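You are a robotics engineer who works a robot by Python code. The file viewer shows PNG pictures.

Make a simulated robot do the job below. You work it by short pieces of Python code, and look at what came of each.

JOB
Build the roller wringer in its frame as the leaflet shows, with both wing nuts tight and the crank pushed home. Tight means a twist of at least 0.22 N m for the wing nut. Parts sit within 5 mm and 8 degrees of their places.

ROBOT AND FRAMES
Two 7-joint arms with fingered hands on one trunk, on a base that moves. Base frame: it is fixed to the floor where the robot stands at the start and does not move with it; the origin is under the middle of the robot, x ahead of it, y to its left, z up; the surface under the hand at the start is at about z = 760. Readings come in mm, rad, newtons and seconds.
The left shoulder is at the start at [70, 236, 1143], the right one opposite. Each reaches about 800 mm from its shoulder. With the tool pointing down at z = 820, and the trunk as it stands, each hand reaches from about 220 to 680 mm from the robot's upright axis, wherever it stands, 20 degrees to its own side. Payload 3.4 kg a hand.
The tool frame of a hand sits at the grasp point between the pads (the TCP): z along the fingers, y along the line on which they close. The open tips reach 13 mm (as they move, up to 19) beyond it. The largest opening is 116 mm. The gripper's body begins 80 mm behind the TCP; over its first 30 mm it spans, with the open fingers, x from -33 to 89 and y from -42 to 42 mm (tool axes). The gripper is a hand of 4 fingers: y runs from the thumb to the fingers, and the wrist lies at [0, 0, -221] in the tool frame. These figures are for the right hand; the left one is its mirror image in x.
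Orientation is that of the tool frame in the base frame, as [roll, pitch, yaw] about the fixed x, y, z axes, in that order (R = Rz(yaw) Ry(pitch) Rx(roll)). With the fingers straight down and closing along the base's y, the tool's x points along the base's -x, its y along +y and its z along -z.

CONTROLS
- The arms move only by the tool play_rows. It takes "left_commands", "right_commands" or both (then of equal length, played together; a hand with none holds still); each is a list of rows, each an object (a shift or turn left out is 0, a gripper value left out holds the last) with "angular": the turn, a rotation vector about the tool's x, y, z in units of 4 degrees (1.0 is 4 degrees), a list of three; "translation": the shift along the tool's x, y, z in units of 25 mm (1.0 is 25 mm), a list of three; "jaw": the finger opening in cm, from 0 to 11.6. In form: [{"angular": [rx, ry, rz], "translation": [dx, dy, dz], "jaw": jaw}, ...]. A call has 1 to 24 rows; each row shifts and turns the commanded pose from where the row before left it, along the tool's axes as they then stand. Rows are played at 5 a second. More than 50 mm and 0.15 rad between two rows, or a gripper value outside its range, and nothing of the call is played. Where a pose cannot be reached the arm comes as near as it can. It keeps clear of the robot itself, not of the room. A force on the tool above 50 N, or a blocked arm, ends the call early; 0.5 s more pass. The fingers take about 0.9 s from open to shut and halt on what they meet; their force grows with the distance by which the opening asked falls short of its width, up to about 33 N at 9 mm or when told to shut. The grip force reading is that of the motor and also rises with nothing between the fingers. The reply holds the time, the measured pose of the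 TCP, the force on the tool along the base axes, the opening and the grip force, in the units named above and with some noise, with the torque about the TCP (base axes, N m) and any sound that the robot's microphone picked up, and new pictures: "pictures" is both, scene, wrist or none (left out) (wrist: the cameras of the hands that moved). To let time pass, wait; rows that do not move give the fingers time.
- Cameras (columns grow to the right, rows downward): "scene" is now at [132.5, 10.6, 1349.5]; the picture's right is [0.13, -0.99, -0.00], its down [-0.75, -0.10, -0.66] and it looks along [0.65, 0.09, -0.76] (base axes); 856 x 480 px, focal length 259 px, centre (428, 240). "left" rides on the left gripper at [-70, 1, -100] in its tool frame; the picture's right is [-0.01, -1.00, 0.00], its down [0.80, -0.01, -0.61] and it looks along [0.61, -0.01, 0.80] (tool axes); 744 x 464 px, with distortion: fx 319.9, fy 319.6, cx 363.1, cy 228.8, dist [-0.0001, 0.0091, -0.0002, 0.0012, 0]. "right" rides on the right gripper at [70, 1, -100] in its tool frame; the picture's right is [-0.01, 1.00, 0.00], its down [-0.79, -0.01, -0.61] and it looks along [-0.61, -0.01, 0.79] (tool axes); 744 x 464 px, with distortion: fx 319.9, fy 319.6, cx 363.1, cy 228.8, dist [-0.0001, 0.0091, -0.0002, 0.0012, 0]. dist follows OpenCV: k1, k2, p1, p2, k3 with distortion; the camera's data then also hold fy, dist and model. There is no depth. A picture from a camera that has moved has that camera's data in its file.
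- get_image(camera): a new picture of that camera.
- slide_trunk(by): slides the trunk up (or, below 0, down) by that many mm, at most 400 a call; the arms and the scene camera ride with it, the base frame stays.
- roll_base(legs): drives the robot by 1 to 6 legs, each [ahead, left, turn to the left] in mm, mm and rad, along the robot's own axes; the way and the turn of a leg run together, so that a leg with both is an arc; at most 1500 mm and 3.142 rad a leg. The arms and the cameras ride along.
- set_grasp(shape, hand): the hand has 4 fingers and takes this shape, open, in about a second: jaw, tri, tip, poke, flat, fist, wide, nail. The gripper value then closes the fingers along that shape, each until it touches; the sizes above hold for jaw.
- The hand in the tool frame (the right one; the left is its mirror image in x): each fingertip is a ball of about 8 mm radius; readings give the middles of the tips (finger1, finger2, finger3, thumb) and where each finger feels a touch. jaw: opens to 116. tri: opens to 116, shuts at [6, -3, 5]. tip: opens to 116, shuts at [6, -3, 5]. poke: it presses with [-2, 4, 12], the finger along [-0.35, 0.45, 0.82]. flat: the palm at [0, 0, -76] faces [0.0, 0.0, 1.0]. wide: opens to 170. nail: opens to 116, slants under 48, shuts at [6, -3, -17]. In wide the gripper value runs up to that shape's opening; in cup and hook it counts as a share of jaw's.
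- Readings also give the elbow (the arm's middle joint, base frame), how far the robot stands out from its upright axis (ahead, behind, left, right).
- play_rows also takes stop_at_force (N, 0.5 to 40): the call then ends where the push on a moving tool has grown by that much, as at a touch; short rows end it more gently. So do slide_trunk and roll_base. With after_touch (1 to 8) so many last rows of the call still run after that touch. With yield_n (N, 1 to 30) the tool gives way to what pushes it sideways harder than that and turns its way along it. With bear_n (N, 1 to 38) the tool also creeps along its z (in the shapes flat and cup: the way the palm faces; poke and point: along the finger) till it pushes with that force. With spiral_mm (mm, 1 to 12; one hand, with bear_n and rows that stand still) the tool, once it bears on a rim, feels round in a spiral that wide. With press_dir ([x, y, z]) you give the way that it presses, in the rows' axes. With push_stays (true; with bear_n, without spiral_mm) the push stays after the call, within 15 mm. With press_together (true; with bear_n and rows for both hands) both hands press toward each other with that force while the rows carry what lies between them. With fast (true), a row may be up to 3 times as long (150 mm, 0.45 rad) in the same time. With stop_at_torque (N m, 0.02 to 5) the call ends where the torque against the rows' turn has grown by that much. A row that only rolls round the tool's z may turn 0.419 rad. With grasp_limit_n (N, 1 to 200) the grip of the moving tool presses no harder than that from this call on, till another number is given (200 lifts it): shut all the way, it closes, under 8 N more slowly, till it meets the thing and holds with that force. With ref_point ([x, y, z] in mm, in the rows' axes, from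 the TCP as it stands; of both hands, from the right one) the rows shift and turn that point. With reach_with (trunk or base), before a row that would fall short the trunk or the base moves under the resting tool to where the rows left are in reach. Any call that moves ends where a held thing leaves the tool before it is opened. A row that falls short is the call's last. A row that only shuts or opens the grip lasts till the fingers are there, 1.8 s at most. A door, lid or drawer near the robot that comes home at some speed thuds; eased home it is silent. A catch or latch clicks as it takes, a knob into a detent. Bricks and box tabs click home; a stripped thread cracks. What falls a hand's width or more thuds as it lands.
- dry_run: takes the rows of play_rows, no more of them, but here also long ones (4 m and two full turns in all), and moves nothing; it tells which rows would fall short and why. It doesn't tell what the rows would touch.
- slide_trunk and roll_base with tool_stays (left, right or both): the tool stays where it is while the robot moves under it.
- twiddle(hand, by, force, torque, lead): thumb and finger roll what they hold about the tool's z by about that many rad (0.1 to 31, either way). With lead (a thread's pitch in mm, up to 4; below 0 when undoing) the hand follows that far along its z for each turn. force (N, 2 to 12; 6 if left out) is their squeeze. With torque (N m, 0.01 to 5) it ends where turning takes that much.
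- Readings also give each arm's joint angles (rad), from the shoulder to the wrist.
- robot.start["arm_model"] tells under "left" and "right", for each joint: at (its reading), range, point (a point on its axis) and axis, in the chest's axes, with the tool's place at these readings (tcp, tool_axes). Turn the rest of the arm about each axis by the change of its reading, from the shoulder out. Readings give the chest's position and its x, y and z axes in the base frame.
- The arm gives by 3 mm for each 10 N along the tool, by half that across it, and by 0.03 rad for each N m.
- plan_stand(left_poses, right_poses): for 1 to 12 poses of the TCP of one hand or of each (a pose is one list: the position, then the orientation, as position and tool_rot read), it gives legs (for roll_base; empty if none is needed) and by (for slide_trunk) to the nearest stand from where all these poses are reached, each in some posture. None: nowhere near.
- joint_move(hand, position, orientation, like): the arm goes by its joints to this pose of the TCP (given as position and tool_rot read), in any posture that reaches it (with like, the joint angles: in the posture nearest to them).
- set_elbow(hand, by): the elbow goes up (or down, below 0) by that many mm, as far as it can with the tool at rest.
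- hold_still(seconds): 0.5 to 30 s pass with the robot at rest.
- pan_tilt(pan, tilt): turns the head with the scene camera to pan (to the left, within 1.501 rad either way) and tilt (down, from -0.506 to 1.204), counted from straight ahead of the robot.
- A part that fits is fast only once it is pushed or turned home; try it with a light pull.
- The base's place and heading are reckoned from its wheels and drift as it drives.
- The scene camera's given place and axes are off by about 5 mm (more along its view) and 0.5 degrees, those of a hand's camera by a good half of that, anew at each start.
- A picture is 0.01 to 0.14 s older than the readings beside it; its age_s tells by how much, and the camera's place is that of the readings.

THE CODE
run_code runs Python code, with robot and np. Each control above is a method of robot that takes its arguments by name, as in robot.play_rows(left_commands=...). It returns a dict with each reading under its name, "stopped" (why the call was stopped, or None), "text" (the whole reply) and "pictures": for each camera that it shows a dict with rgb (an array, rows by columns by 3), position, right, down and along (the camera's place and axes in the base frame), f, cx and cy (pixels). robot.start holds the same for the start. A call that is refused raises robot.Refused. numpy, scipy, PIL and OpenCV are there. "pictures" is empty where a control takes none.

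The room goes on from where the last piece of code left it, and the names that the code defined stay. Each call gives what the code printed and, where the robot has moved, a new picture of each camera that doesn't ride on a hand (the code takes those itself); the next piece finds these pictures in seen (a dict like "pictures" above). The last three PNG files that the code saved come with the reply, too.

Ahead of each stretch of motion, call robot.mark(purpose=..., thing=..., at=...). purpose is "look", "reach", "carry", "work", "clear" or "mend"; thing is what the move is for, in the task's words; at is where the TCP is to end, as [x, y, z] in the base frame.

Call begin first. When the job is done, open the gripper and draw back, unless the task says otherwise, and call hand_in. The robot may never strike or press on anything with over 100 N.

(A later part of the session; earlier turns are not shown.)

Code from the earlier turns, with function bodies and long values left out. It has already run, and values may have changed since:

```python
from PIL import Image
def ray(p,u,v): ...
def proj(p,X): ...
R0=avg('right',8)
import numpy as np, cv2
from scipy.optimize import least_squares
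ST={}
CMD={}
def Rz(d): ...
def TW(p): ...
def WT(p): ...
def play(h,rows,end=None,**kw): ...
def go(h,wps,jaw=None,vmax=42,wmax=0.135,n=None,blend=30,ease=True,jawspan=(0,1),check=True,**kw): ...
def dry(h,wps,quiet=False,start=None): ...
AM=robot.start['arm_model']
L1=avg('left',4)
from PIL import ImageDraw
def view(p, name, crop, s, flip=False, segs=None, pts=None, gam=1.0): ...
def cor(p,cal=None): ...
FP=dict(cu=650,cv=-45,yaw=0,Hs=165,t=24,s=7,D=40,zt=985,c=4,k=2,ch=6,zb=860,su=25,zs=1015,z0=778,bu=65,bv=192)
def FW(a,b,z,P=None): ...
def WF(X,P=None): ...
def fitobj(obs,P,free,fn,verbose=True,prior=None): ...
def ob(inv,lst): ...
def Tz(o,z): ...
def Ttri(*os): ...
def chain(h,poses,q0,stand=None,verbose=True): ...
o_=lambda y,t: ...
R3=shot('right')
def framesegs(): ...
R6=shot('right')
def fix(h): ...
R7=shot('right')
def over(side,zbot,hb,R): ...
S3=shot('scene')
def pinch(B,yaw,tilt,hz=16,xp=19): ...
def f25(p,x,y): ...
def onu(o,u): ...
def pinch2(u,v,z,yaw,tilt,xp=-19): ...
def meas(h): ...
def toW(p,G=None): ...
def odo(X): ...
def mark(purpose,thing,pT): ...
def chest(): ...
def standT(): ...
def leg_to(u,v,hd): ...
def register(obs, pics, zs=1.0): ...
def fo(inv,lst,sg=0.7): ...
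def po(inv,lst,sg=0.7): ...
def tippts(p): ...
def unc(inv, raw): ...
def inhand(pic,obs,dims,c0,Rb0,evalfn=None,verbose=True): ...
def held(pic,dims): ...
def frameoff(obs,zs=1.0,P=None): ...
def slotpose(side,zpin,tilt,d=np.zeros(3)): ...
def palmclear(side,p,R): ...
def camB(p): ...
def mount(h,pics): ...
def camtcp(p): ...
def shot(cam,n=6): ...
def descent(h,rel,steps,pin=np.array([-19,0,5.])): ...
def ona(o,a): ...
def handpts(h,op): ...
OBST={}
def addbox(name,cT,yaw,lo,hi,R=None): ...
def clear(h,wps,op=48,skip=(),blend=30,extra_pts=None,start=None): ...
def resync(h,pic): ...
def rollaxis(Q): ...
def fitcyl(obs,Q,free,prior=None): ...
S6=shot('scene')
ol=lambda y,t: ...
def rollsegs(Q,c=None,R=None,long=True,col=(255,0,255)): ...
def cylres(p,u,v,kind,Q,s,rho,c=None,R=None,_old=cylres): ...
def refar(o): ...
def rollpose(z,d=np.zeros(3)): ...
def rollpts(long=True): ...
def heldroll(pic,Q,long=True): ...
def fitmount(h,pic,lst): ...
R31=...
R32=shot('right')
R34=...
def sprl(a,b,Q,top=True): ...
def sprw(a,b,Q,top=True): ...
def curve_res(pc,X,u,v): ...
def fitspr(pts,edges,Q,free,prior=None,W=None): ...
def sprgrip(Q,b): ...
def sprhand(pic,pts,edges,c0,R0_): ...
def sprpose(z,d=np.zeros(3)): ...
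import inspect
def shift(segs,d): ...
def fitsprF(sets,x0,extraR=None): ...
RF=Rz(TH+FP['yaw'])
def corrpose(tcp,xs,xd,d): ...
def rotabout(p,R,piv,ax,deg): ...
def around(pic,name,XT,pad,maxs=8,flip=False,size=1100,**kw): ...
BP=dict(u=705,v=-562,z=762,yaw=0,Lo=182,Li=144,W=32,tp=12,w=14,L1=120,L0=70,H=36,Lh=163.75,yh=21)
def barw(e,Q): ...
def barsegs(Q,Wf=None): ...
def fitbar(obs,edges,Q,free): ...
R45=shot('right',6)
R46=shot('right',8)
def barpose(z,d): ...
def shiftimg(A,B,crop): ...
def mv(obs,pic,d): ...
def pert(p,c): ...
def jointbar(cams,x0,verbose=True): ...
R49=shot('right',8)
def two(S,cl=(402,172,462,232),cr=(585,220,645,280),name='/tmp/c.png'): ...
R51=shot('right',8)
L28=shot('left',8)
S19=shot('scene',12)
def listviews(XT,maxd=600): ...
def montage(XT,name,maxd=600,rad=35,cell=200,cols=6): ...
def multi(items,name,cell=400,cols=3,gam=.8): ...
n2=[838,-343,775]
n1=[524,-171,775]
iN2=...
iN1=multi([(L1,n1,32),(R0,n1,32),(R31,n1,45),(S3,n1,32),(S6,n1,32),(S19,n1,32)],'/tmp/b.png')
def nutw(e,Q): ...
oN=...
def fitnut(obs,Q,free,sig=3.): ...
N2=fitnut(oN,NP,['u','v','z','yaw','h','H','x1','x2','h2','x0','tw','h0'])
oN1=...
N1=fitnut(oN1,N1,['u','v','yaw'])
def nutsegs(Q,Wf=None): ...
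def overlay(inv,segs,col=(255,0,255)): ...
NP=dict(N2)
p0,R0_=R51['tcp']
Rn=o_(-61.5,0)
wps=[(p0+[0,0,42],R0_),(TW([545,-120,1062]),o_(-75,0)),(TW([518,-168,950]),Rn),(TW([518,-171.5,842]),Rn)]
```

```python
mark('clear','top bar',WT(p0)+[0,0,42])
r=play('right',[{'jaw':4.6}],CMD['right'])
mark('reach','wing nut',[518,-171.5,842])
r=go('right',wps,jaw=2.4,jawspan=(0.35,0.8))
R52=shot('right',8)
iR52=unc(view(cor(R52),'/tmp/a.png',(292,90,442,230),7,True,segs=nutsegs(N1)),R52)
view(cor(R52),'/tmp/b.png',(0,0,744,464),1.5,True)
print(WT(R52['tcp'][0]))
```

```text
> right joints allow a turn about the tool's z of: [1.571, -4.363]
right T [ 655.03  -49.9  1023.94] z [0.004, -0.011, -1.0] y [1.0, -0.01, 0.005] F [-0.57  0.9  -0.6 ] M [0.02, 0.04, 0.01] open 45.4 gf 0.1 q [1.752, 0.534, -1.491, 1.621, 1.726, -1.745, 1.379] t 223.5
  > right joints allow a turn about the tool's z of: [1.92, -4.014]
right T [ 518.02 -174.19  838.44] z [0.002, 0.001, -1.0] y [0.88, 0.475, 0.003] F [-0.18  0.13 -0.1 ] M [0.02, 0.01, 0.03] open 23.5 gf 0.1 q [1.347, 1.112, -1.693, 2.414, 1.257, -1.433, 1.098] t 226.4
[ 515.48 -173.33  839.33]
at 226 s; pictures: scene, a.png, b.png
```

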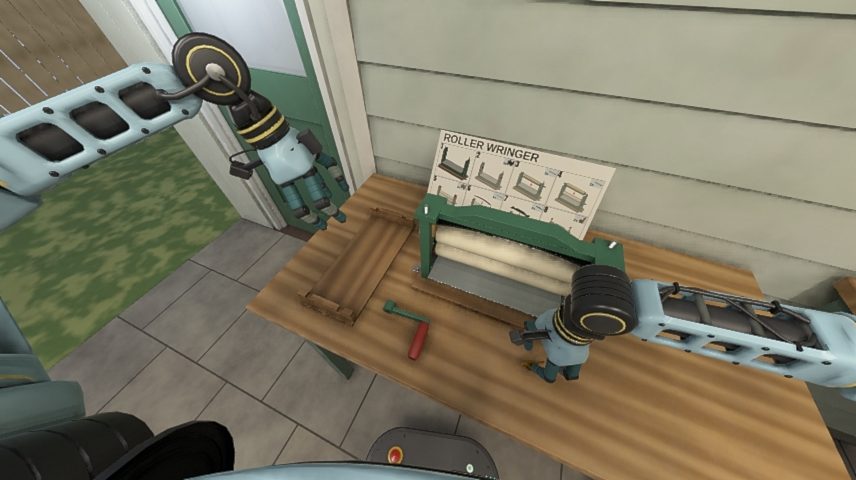

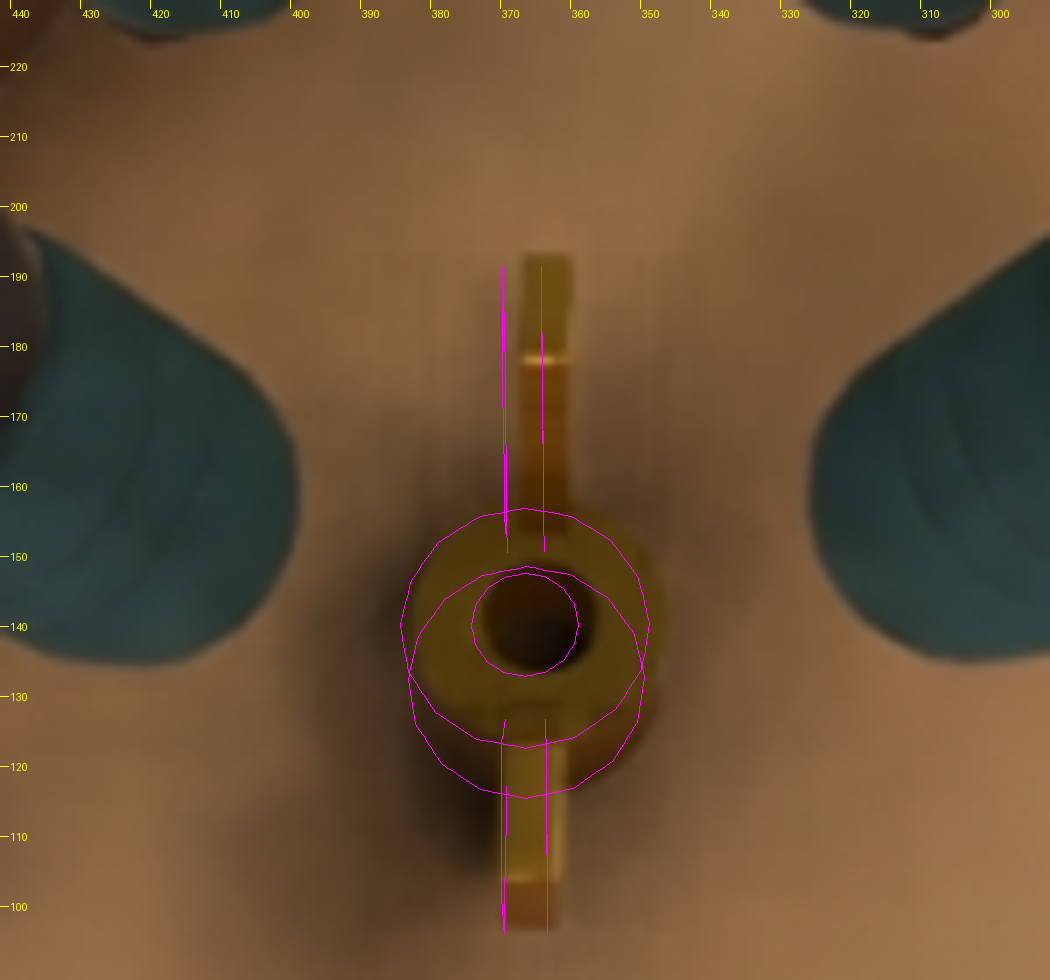

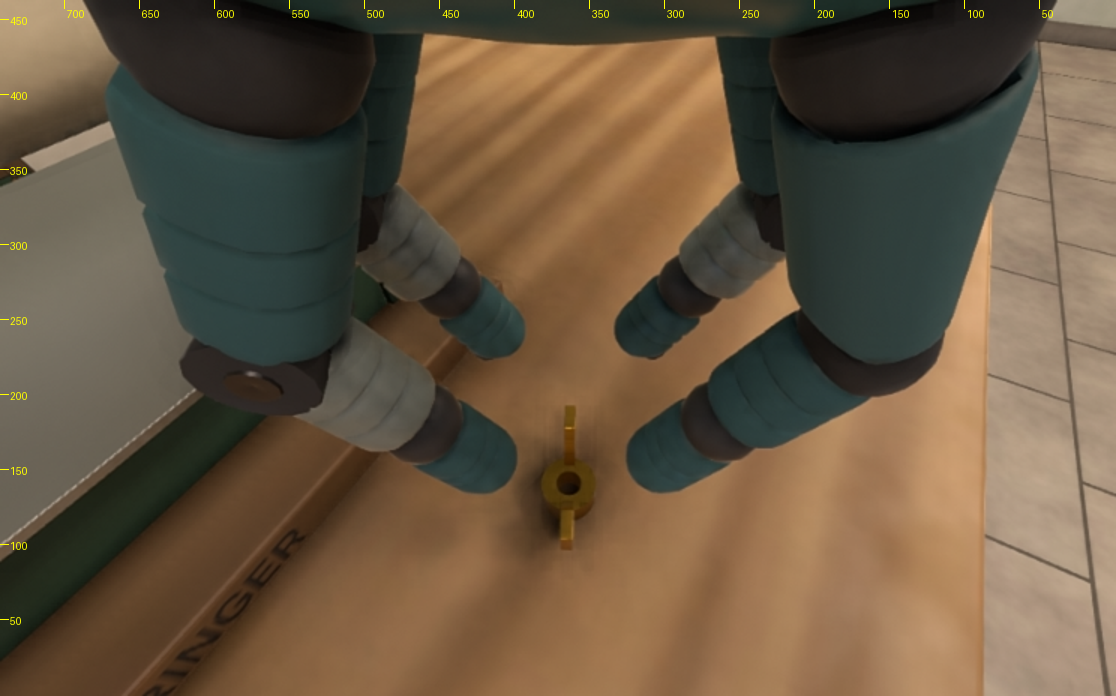

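```python
oN=ob(iR52,[(540,617,'(0,0,h)'),(547,254,'(x2,0,H)'),(546,360,'(x1,0,H)'),(533,742,'(-x1,0,H)'),(530,879,'(-x2,0,H)'),(531,930,'(-x2,0,h2)'),(482,617,'(0,rb,h)'),(597,617,'(0,-rb,h)'),(412,617,'(0,R,h)'),(665,617,'(0,-R,h)')])
N1.update(R=9.0)
Na=fitobj(oN,dict(N1),['u','v','yaw'],nutw);Nb=fitobj(oN,dict(N1),['u','v','yaw','z','rb','R'],nutw)
# tray front edge as seen now
for (x,y) in [(0,520),(195,392)]:
    u_,v_=743-(x+.5)/1.5+.5,463-(y+.5)/1.5+.5
    for z in (790,810,830): print(z,np.round(WF(TW(Tz(cor(R52),u_,v_,z)))) if 1 else 0,end=' ')
    print()
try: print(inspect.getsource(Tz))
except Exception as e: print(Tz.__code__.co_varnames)
p0,R0_=R52['tcp']
view(cor(R52),'/tmp/b.png',(0,0,744,464),1.5,True,segs=framesegs()+[(FW(a_,-146,z),FW(a_,146,z),(255,255,0)) for a_,z in ((-62,846),(-62,800),(-65,780))])
```

```text
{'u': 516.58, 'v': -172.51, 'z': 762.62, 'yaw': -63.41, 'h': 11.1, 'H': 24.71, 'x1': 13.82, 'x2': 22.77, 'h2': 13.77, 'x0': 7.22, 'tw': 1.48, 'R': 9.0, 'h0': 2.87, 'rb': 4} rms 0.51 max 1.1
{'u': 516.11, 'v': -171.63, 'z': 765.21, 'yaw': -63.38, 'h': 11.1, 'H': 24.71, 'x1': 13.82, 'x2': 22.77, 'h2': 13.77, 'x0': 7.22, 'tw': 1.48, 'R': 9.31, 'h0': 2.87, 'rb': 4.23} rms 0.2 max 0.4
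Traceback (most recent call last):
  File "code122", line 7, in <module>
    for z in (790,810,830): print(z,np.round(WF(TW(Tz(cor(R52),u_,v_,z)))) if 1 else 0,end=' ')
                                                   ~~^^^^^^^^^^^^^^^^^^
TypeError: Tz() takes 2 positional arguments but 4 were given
at 226 s; pictures: none, as the robot has not moved
```

```python
p0,R0_=R52['tcp']
view(cor(R52),'/tmp/b.png',(372,0,744,464),2.2,True,segs=framesegs()+[(FW(a_,-146,z),FW(a_,146,z),c_) for a_,z,c_ in ((-62,846,(255,255,0)),(-62,800,(255,0,0)),(-65,780,(0,0,255)))])
Rn=o_(-63.4,0);Pg=(TW([516.3,-172.0,764+23]),Rn)
print(clear('right',[Pg],op=22))
for x_ in (19,-19): print(WF(Pg[0]+Rn@np.array([x_,61,-50])))
```

```text
clear {'tray': 9.7, 'fbase': 33.3, 'table': 16.0}
{'tray': 9.7, 'fbase': 33.3, 'table': 16.0}
[-92.23 -76.97 837.  ]
[ -74.93 -110.8   837.  ]
at 226 s; pictures: b.png
```

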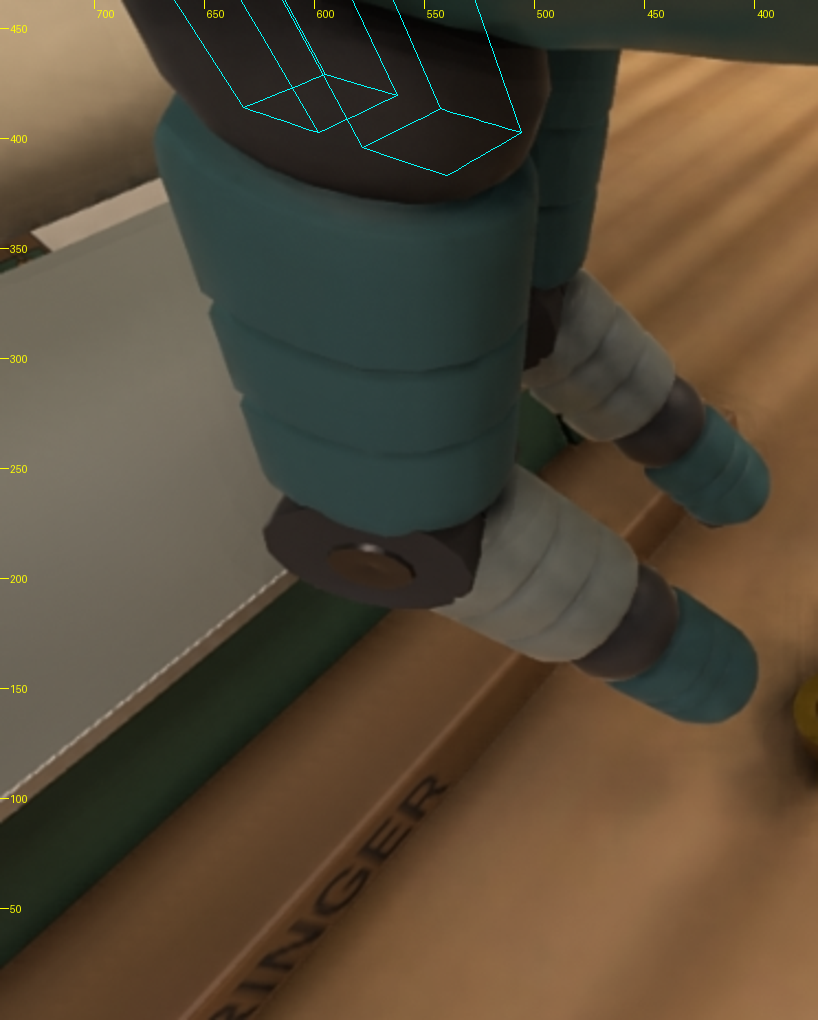

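```python
iT=unc(view(cor(R52),'/tmp/b.png',(372,0,744,464),2.2,True),R52)
iT2=unc(view(cor(S19),'/tmp/a.png',(400,240,620,360),5),S19)
def az(click):
    p,u,v=click;pc=cor(p);rr=ray(pc,u,v);d=np.array(rr[1] if len(rr)==2 else rr);o_f=WF(pc['position']);df=RF.T@d
    return o_f[[0,2]],df[[0,2]]
for q in [(0,797),(290,570)]:
    o_f,df=az(iT(*q));print([(z,round(float(o_f[0]+df[0]*(z-o_f[1])/df[1]),1)) for z in (790,810,830,846)])
```

```text
[(790, -6.1), (810, -28.7), (830, -51.3), (846, -69.3)]
[(790, -7.6), (810, -30.0), (830, -52.4), (846, -70.3)]
at 226 s; pictures: b.png, a.png
```

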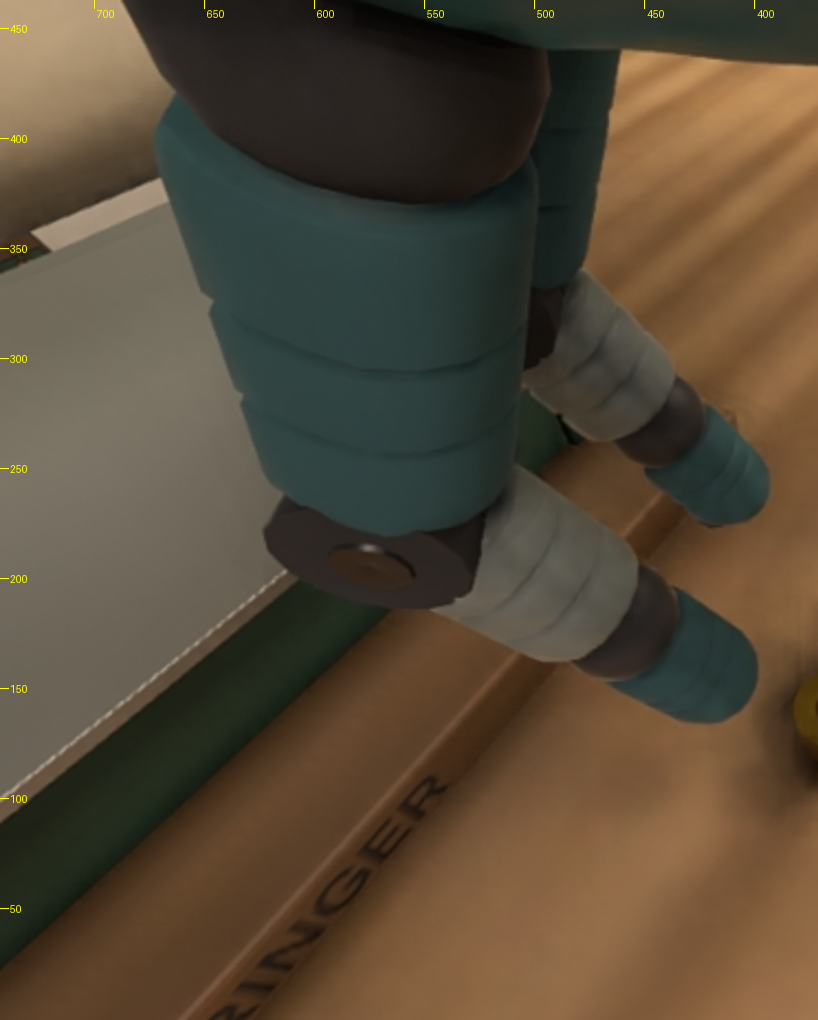

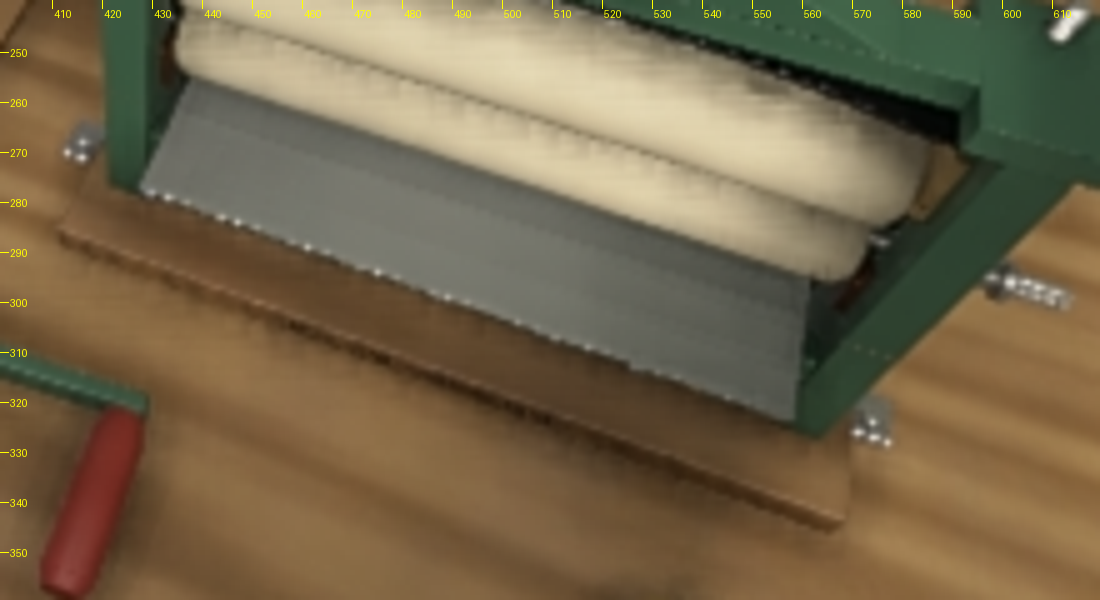

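```python
for q in [(143,191),(797,421)]:
    o_f,df=az(iT2(*q));print([(z,round(float(o_f[0]+df[0]*(z-o_f[1])/df[1]),1)) for z in (790,810,830,846)])
```

```text
[(790, -33.3), (810, -44.9), (830, -56.6), (846, -66.0)]
[(790, -31.1), (810, -42.9), (830, -54.6), (846, -64.0)]
at 226 s; pictures: none, as the robot has not moved
```

```python
resync('right',R52)
mark('reach','wing nut',WT(Pg[0]))
r=go('right',[Pg],jaw=1.6,vmax=18)
R53=shot('right',8)
iR53=unc(view(cor(R53),'/tmp/a.png',(282,120,452,290),6,True,segs=nutsegs(Nb),gam=.7),R53)
print(WT(R53['tcp'][0]))
```

```text
> right joints allow a turn about the tool's z of: [1.92, -4.189]
right T [ 519.24 -172.87  784.24] z [0.003, -0.001, -1.0] y [0.895, 0.446, 0.003] F [-0.72 -0.09  0.3 ] M [-0.02, 0.01, 0.0] open 14.6 gf 0.0 q [1.234, 1.061, -1.761, 2.323, 1.103, -1.342, 1.134] t 227.8
[ 517.02 -170.72  787.53]
at 228 s; pictures: scene, a.png
```

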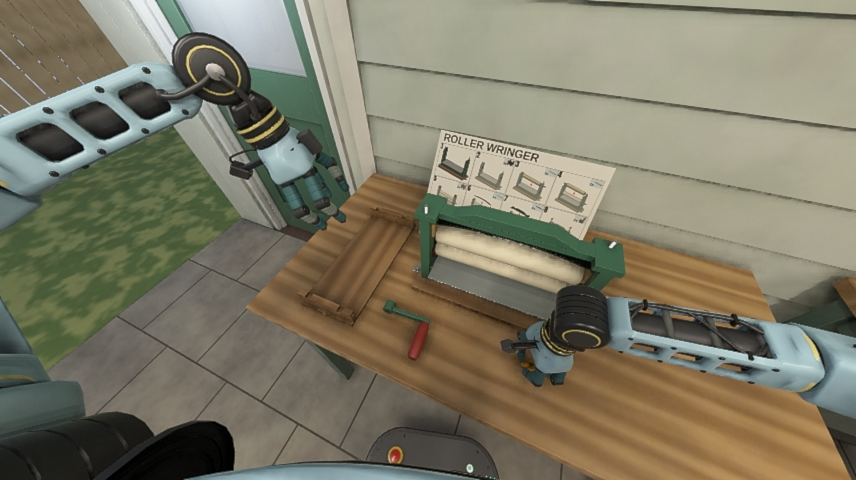

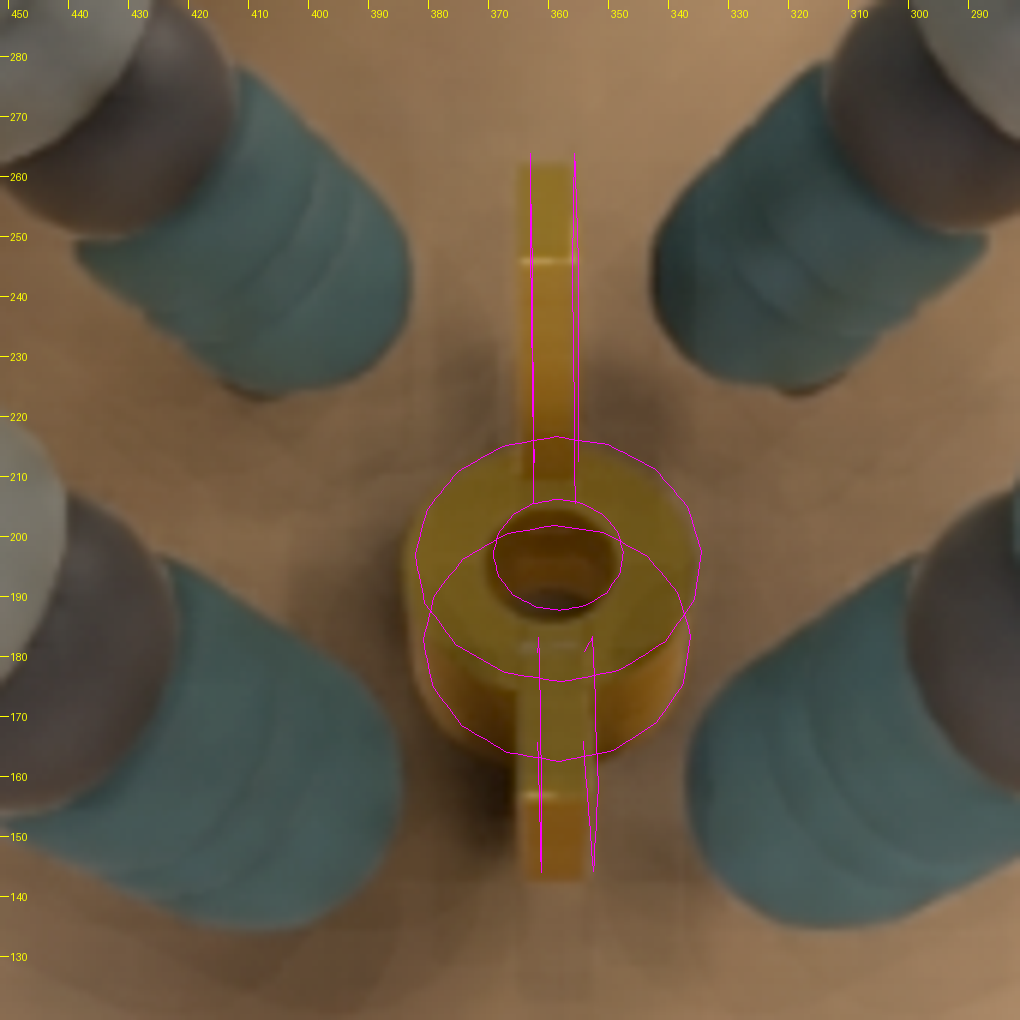

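```python
NP.update(R=9.2,rb=4.2,tw=1.7)
def nutclicks(inv,bore,fo,fi,ni,no,nl):
    return ob(inv,[bore+('(0,0,h)',),fo+('(x2,0,H)',),fi+('(x1,0,H)',),ni+('(-x1,0,H)',),no+('(-x2,0,H)',),nl+('(-x2,0,h2)',)])
oN53=nutclicks(iR53,(551,565),(547,163),(548,261),(553,645),(553,796),(555,881))
Nc=fitobj(oN53,dict(Nb),['u','v','yaw','z'],nutw)
Nd=fitnut(oN53+oN,dict(Nb),['u','v','yaw','z','x1','x2','h2','H'],sig=0.7)
p0,R0_=R53['tcp']
for Q in (Nc,Nd): print(R0_.T@(nutw('(0,0,0)',Q)-p0))
print(ST['right_fingertips'])
```

```text
{'u': 516.49, 'v': -171.11, 'z': 764.78, 'yaw': -63.95, 'h': 11.1, 'H': 24.71, 'x1': 13.82, 'x2': 22.77, 'h2': 13.77, 'x0': 7.22, 'tw': 1.48, 'R': 9.31, 'h0': 2.87, 'rb': 4.23} rms 0.28 max 0.6
{'u': 516.45, 'v': -171.67, 'z': 764.12, 'yaw': -63.73, 'h': 11.1, 'H': 25.07, 'x1': 13.97, 'x2': 22.8, 'h2': 13.67, 'x0': 7.22, 'tw': 1.48, 'R': 9.31, 'h0': 2.87, 'rb': 4.23} rms 0.22
[-0.05 -0.73 22.75]
[-0.54 -1.02 23.41]
[[18.4, 15.7, 4.8], [-19.3, 15.5, 4.7], [-19.6, -16.5, 5.4], [19.6, -16.4, 4.9]]
at 228 s; pictures: none, as the robot has not moved
```

```python
pL,RL=L28['tcp']
OBST['Lfingers']=(pL,RL,np.array([-33.,-70,-123]),np.array([33.,70,13]))
OBST['Lcam']=(pL,RL,np.array([-95.,-35,-135]),np.array([0.,35,-75]))
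OBST['Lwrist']=(pL,RL,np.array([-55.,-55,-290]),np.array([55.,55,-123]))
resync('right',R53);p0,R0_=R53['tcp']
dN=np.array([-1,1.5,3.])
studL=FW(-20.9,163.75,1021.4)+TW(dN)
Ph=(studL+[0,0,23+9],o_(152,0))
wps=[(p0+[0,0,60],o_(-55,0)),(TW([518,-140,970]),o_(0,0)),(TW([560,-20,1078]),o_(80,0)),(Ph[0]+TW([-8,-25,22]),o_(142,0)),Ph]
print(dry('right',wps)[:300]);print(clear('right',wps,op=4,extra_pts=np.array([[0,0,14,10.]])))
for y_ in range(150,-181,-30):
    print(y_,end=' ');clear('right',[(studL+[0,0,10],o_(y_,0))],op=44,start=(studL+[0,0,11],o_(y_,0)),skip=('studL','postL','plateL','barflat'))
```

```text
24 every row is in reach
right fingertips at the last pose, as now bent (base frame): [[628.0, 190.0, 1048.0], [592.0, 201.0, 1048.0], [602.0, 232.0, 1048.0], [638.0, 219.0, 1048.0]]
every row is in reach
right fingertips at the last pose, as now bent (base frame): [[628.0, 190.0, 1048.0], [592.0, 201.0, 1048.0], [602.0, 232.0, 1048.0], [638.0, 219.0, 1048.0]]
clear {'postL': 39.4, 'studL': 11.4, 'tray': 11.4, 'fbase': 36.3, 'table': 3.5, 'barhump': 40.2, 'barflat': 34.4, 'plateL': 26.1}
{'postL': 39.4, 'studL': 11.4, 'tray': 11.4, 'fbase': 36.3, 'table': 3.5, 'barhump': 40.2, 'barflat': 34.4, 'plateL': 26.1}
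150 clear {'barhump': 21.2}
120 clear {'barhump': 32.5}
90 clear {'barhump': 38.7}
60 clear {'barhump': 25.8}
30 clear {'barhump': 20.9}
0 clear {'barhump': 25.0}
-30 clear {'barhump': 21.2}
-60 clear {'barhump': 32.5}
-90 clear {'barhump': 38.7}
-120 clear {'barhump': 25.8}
-150 clear {'barhump': 20.9}
-180 clear {'barhump': 25.0}
at 228 s; pictures: scene
```

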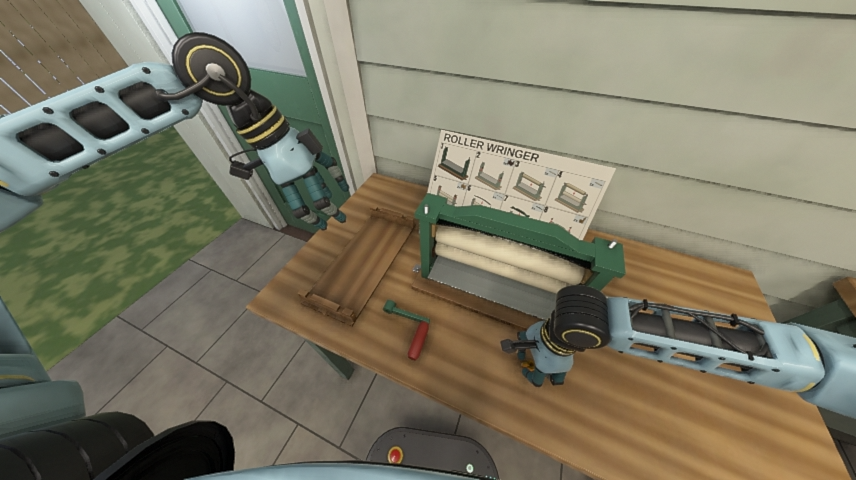

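```python
mark('carry','wing nut',WT(Ph[0]))
r=play('right',[{'jaw':0}],CMD['right'],grasp_limit_n=12)
r=go('right',[(p0+[0,0,45],o_(-58,0)),(TW([518,-140,970]),o_(0,0))],wmax=0.145)
R54=shot('right',8)
iR54=view(R54,'/tmp/a.png',(282,120,452,290),6,True,gam=.7)
print(WT(R54['tcp'][0]))
```

```text
> right_touch: [[18.8, 3.3, 4.4], [-18.1, 0.8, 4.1], [-19.1, -3.4, 4.7], [18.6, -1.9, 4.1]]
  > right joints allow a turn about the tool's z of: [1.92, -4.189]
right T [ 520.06 -171.48  784.64] z [0.005, 0.003, -1.0] y [0.894, 0.447, 0.006] F [-0.27  0.85  0.7 ] M [-0.02, 0.0, 0.02] open 0.0 gf 11.8 q [1.232, 1.056, -1.759, 2.32, 1.103, -1.342, 1.136] t 229.7
  > right_touch: [[19.7, 3.1, 4.7], [-18.7, 0.9, 4.0], [-19.1, -3.7, 3.9], [18.7, -1.1, 4.6]]
  > right joints allow a turn about the tool's z of: [2.967, -2.967]
right T [ 521.29 -141.81  967.74] z [-0.004, 0.005, -1.0] y [0.001, 1.0, 0.005] F [-0.3   0.66  0.7 ] M [0.02, -0.0, -0.01] open 0.0 gf 11.9 q [1.649, 0.984, -1.466, 2.381, 1.724, -1.649, 0.098] t 232.0
[ 518.16 -140.82  969.39]
at 232 s; pictures: scene, a.png
```

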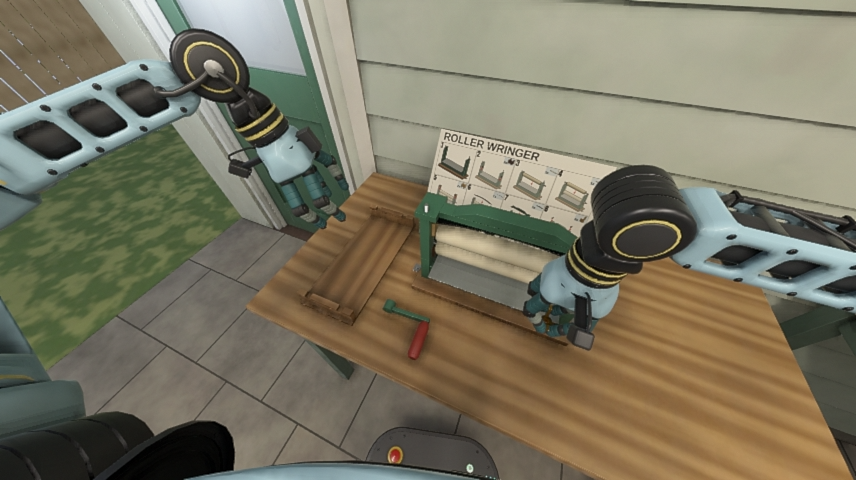

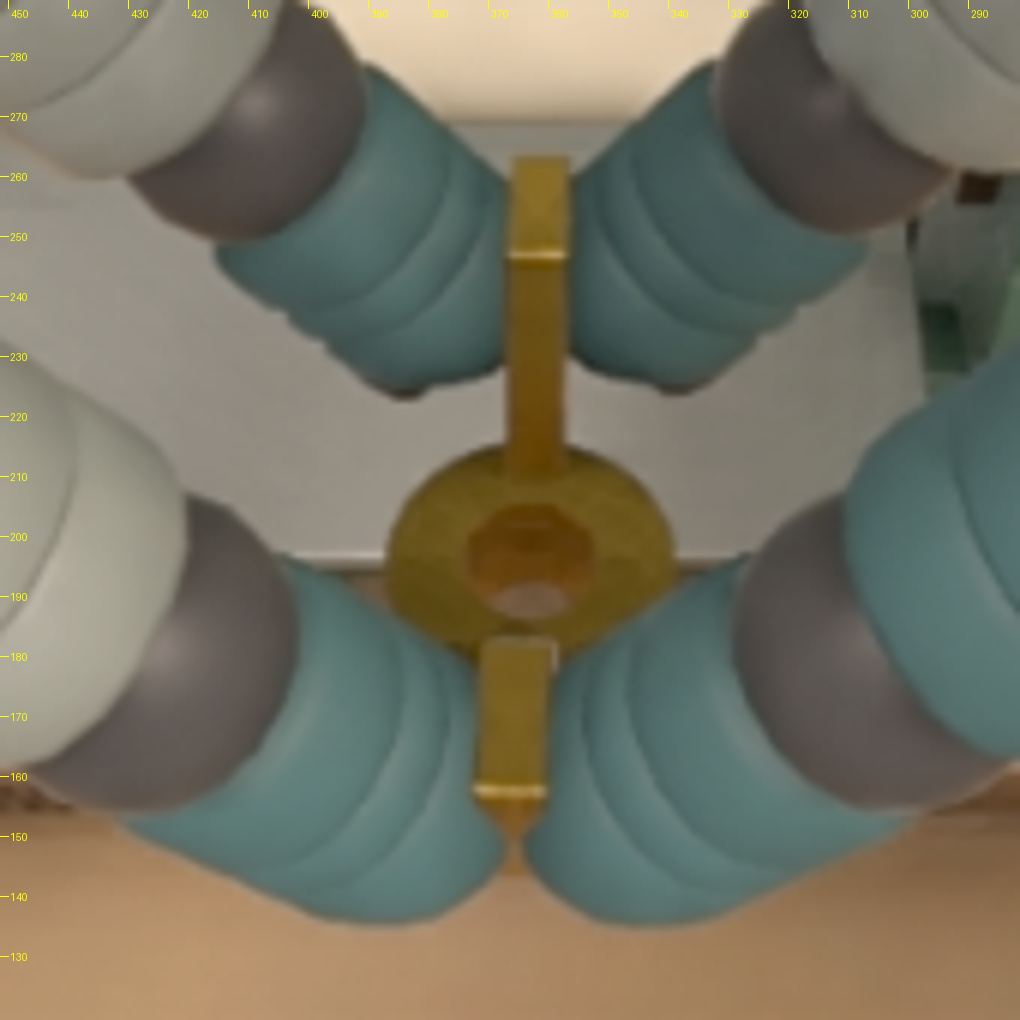

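```python
NP.update(H=24.9,x1=13.9,x2=22.8)
Rhn0=np.diag([-1.,1,-1])
oN54=ob(iR54,[(531,561,'(0,0,h)'),(541,156,'(x2,0,H)'),(538,255,'(x1,0,H)'),(517,640,'(-x1,0,H)'),(510,791,'(-x2,0,H)'),(514,877,'(-x2,0,h2)')])
hn,Rhn=inhand(R54,oN54,NP,np.array([0,0,23.]),Rhn0)
resync('right',R54)
wps=[(TW([560,-20,1078]),o_(80,0)),(Ph[0]+TW([-8,-25,22]),o_(142,0)),Ph]
r=go('right',wps,wmax=0.145)
R55=shot('right',8);L29=shot('left',8);S20=shot('scene',12)
iR55=view(R55,'/tmp/a.png',(202,20,532,320),3.2,True,gam=.7)
iL29=view(L29,'/tmp/b.png',(320,255,420,345),10,True,gam=.7)
iS20=view(S20,'/tmp/c.png',(400,175,460,235),15,False,gam=.7)
print(WT(R55['tcp'][0]),WT(Ph[0]))
```

```text
in hand [ 0.42  0.39 21.93 -0.74  0.79 -2.9 ] rms 0.13599705902518383
  > right_touch: [[19.1, 3.3, 4.4], [-18.8, 0.8, 4.1], [-19.7, -3.8, 4.5], [19.3, -1.2, 4.3]]
  > right joints allow a turn about the tool's z of: [5.934, 0.0]
right T [ 636.98  113.8  1053.24] z [0.001, -0.005, -1.0] y [-0.468, -0.884, 0.005] F [-0.59 -0.51 -0.2 ] M [0.01, 0.02, 0.01] open 0.0 gf 11.8 q [1.792, -0.094, -1.436, 0.944, 1.684, -1.792, -2.897] t 236.8
[ 638.98  115.44 1055.57] [ 634.68  113.91 1056.4 ]
at 237 s; pictures: scene, a.png, b.png, c.png
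```

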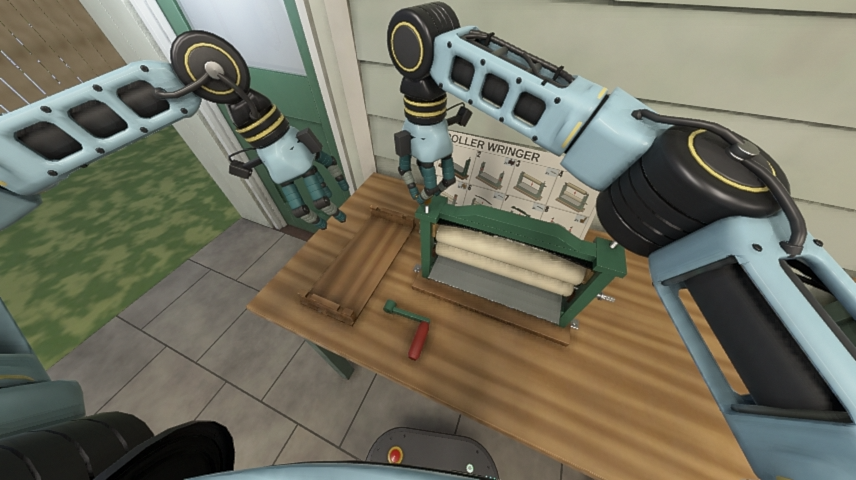

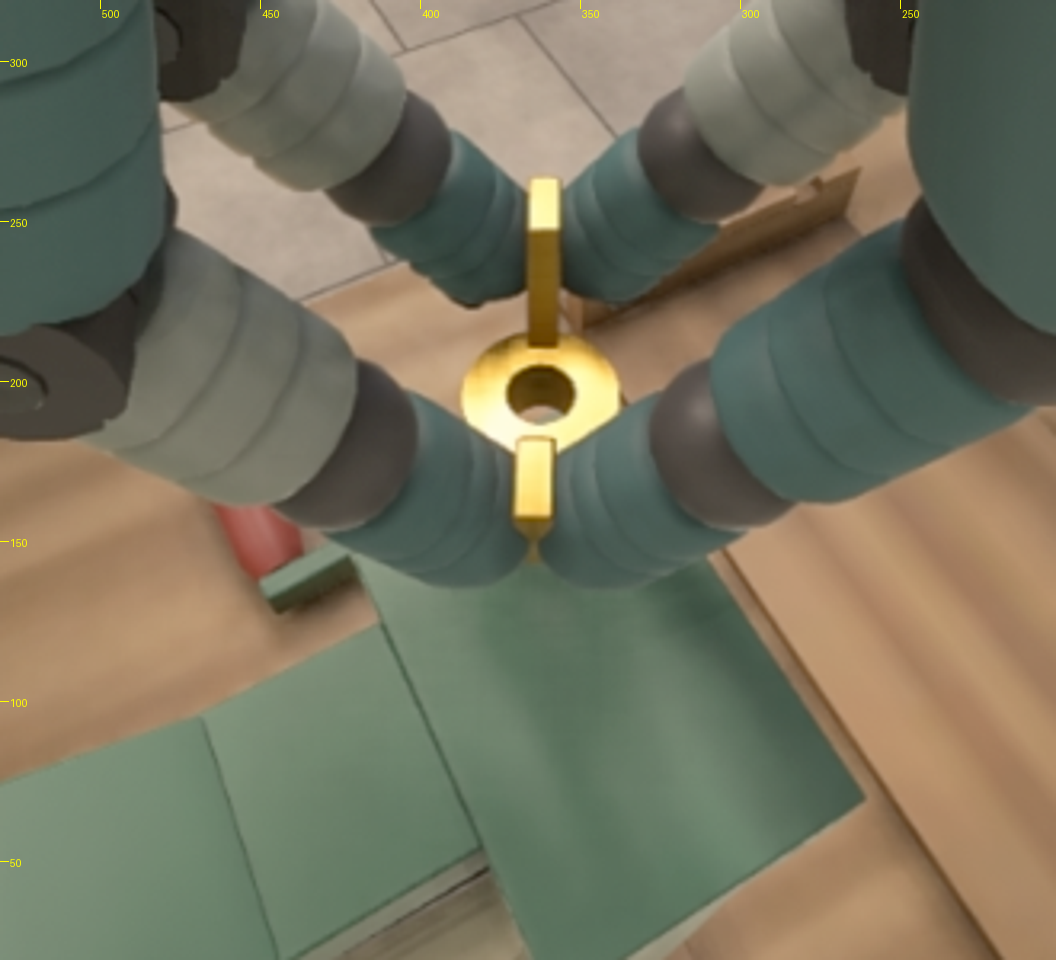

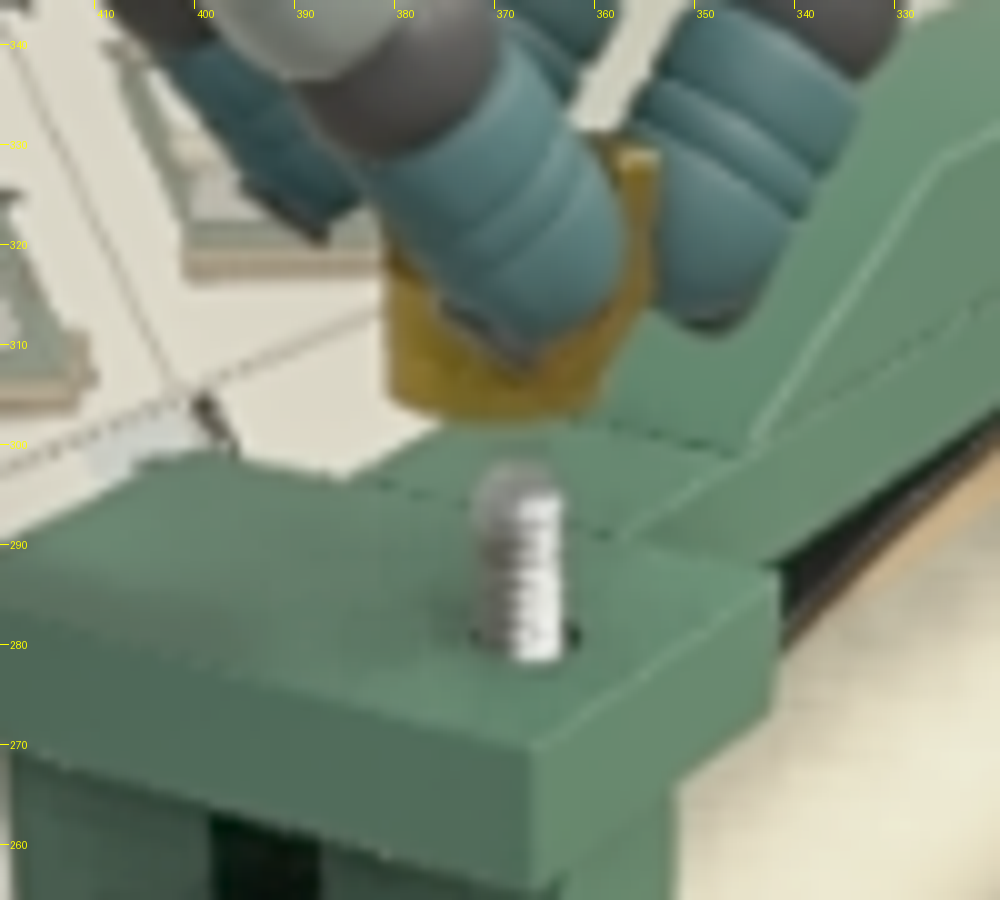

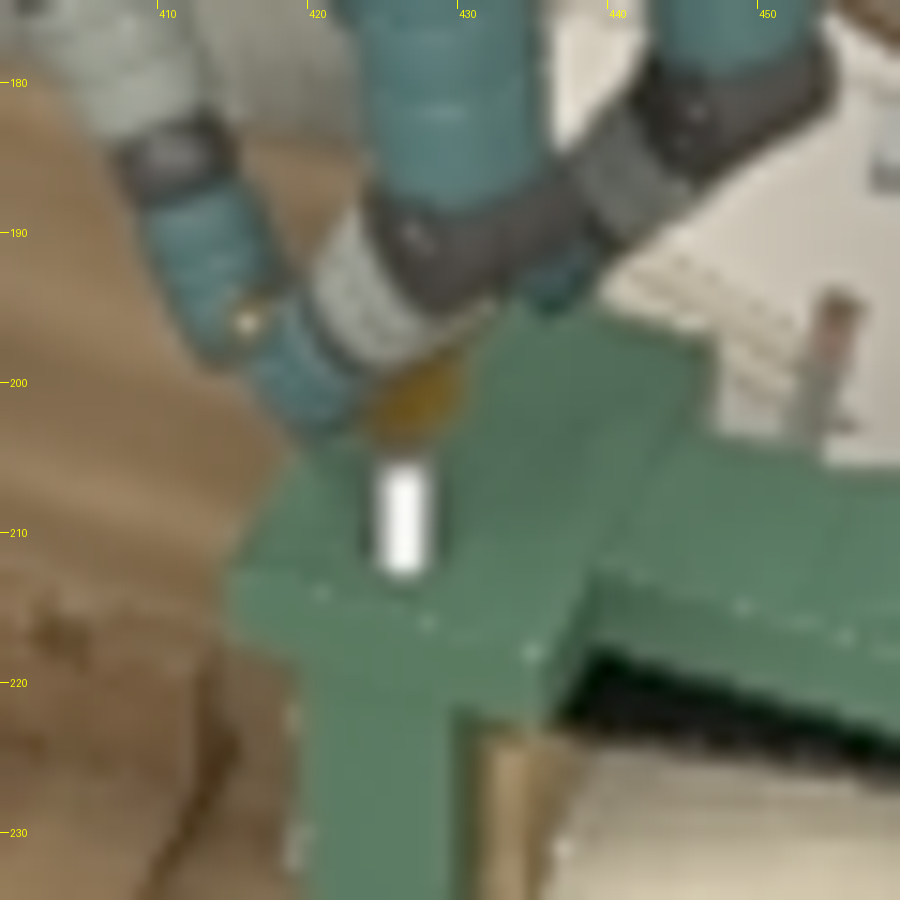

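```python
BP.update(Lo=183.7,Li=139.7,W=33.75,tp=13.3,yh=20.87,Lh=163.75,L1=114.3)
def barF(e,Q): return FW(*(np.array([Q['a'],Q['b'],993.1+Q['dz']])+Rz(-90+Q['dy'])@np.array(eval(e,{},dict(Q)),float)))
QB=dict(BP);QB.update(a=0,b=0,dz=0,dy=0)
oB=ob(iR55,[(866,798,'(-Lo,W,tp)'),(481,847,'(-Li,w,tp)'),(381,622,'(-Li,-w,tp)'),(204,718,'(-L1,-w,tp)'),(283,957,'(-L1,w,tp)')])
Q1=fitobj(oB,dict(QB),['a','b','dz','dy'],barF,verbose=False);print({k:round(Q1[k],2) for k in ('a','b','dz','dy')},[np.round(proj(cor(p),barF(e,Q1))[0]-[u,v],1) for p,u,v,e in oB])
Q2=fitobj(oB,dict(QB),['a','b','dz','dy','L1'],barF,verbose=False);print({k:round(Q2[k],2) for k in ('a','b','dz','dy','L1')},[np.round(proj(cor(p),barF(e,Q2))[0]-[u,v],1) for p,u,v,e in oB])
p0,R0_=R55['tcp']
for Q in (Q1,Q2): print('nut base - hole top',RF.T@(p0+R0_@hn-barF('(-Lh,-yh,tp+15)',Q)))
# left camera: hub base against stud top
def lateral(pic,cl_nut,cl_stud,Xs,dz):
    pc=cor(pic);qs=proj(pc,Xs)[0];d=np.array(cl_nut[1:])-np.array(cl_stud[1:])
    J=np.array([(proj(pc,Xs+RF@e_)[0]-qs) for e_ in np.eye(3)]).T
    return J,d
JL,dLc=lateral(L29,iL29(496,388),iL29(517,470),FW(-20.9,163.75,1021.4),0)
print(JL,dLc)
JS,dSc=lateral(S20,iS20(411,395),iS20(404,452),FW(-20.9,163.75,1021.4),0)
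print(JS,dSc)
print(np.linalg.lstsq(np.r_[JL,JS],np.r_[dLc,dSc],rcond=None)[0])
```

```text
{'a': 2.3, 'b': -0.13, 'dz': 3.51, 'dy': 0.34} [array([ 1.8, -0.3]), array([-0.8, -0.1]), array([0.1, 0.8]), array([0.4, 2.2]), array([-0.8, -3. ])]
{'a': 2.26, 'b': -0.08, 'dz': 3.19, 'dy': 0.35, 'L1': 114.15} [array([ 2. , -0.3]), array([-0.8, -0. ]), array([-0. ,  0.7]), array([0.5, 2. ]), array([-0.7, -3.1])]
nut base - hole top [2.15 2.68 8.73]
nut base - hole top [2.2  2.64 9.05]
[[ 0.97  0.61  0.  ]
 [ 0.22 -0.35  1.1 ]] [2.1 8.2]
[[ 0.21 -0.48 -0.  ]
 [-0.32 -0.14 -0.4 ]] [ 0.47 -3.8 ]
[2.19 0.03 7.13]
at 237 s; pictures: none, as the robot has not moved
```

```python
iR55=view(R55,'/tmp/a.png',(245,0,490,165),4.5,True,gam=.8)
iL29b=view(L29,'/tmp/b.png',(350,275,390,325),20,True,gam=.7)
```

```text
at 237 s; pictures: a.png, b.png
```

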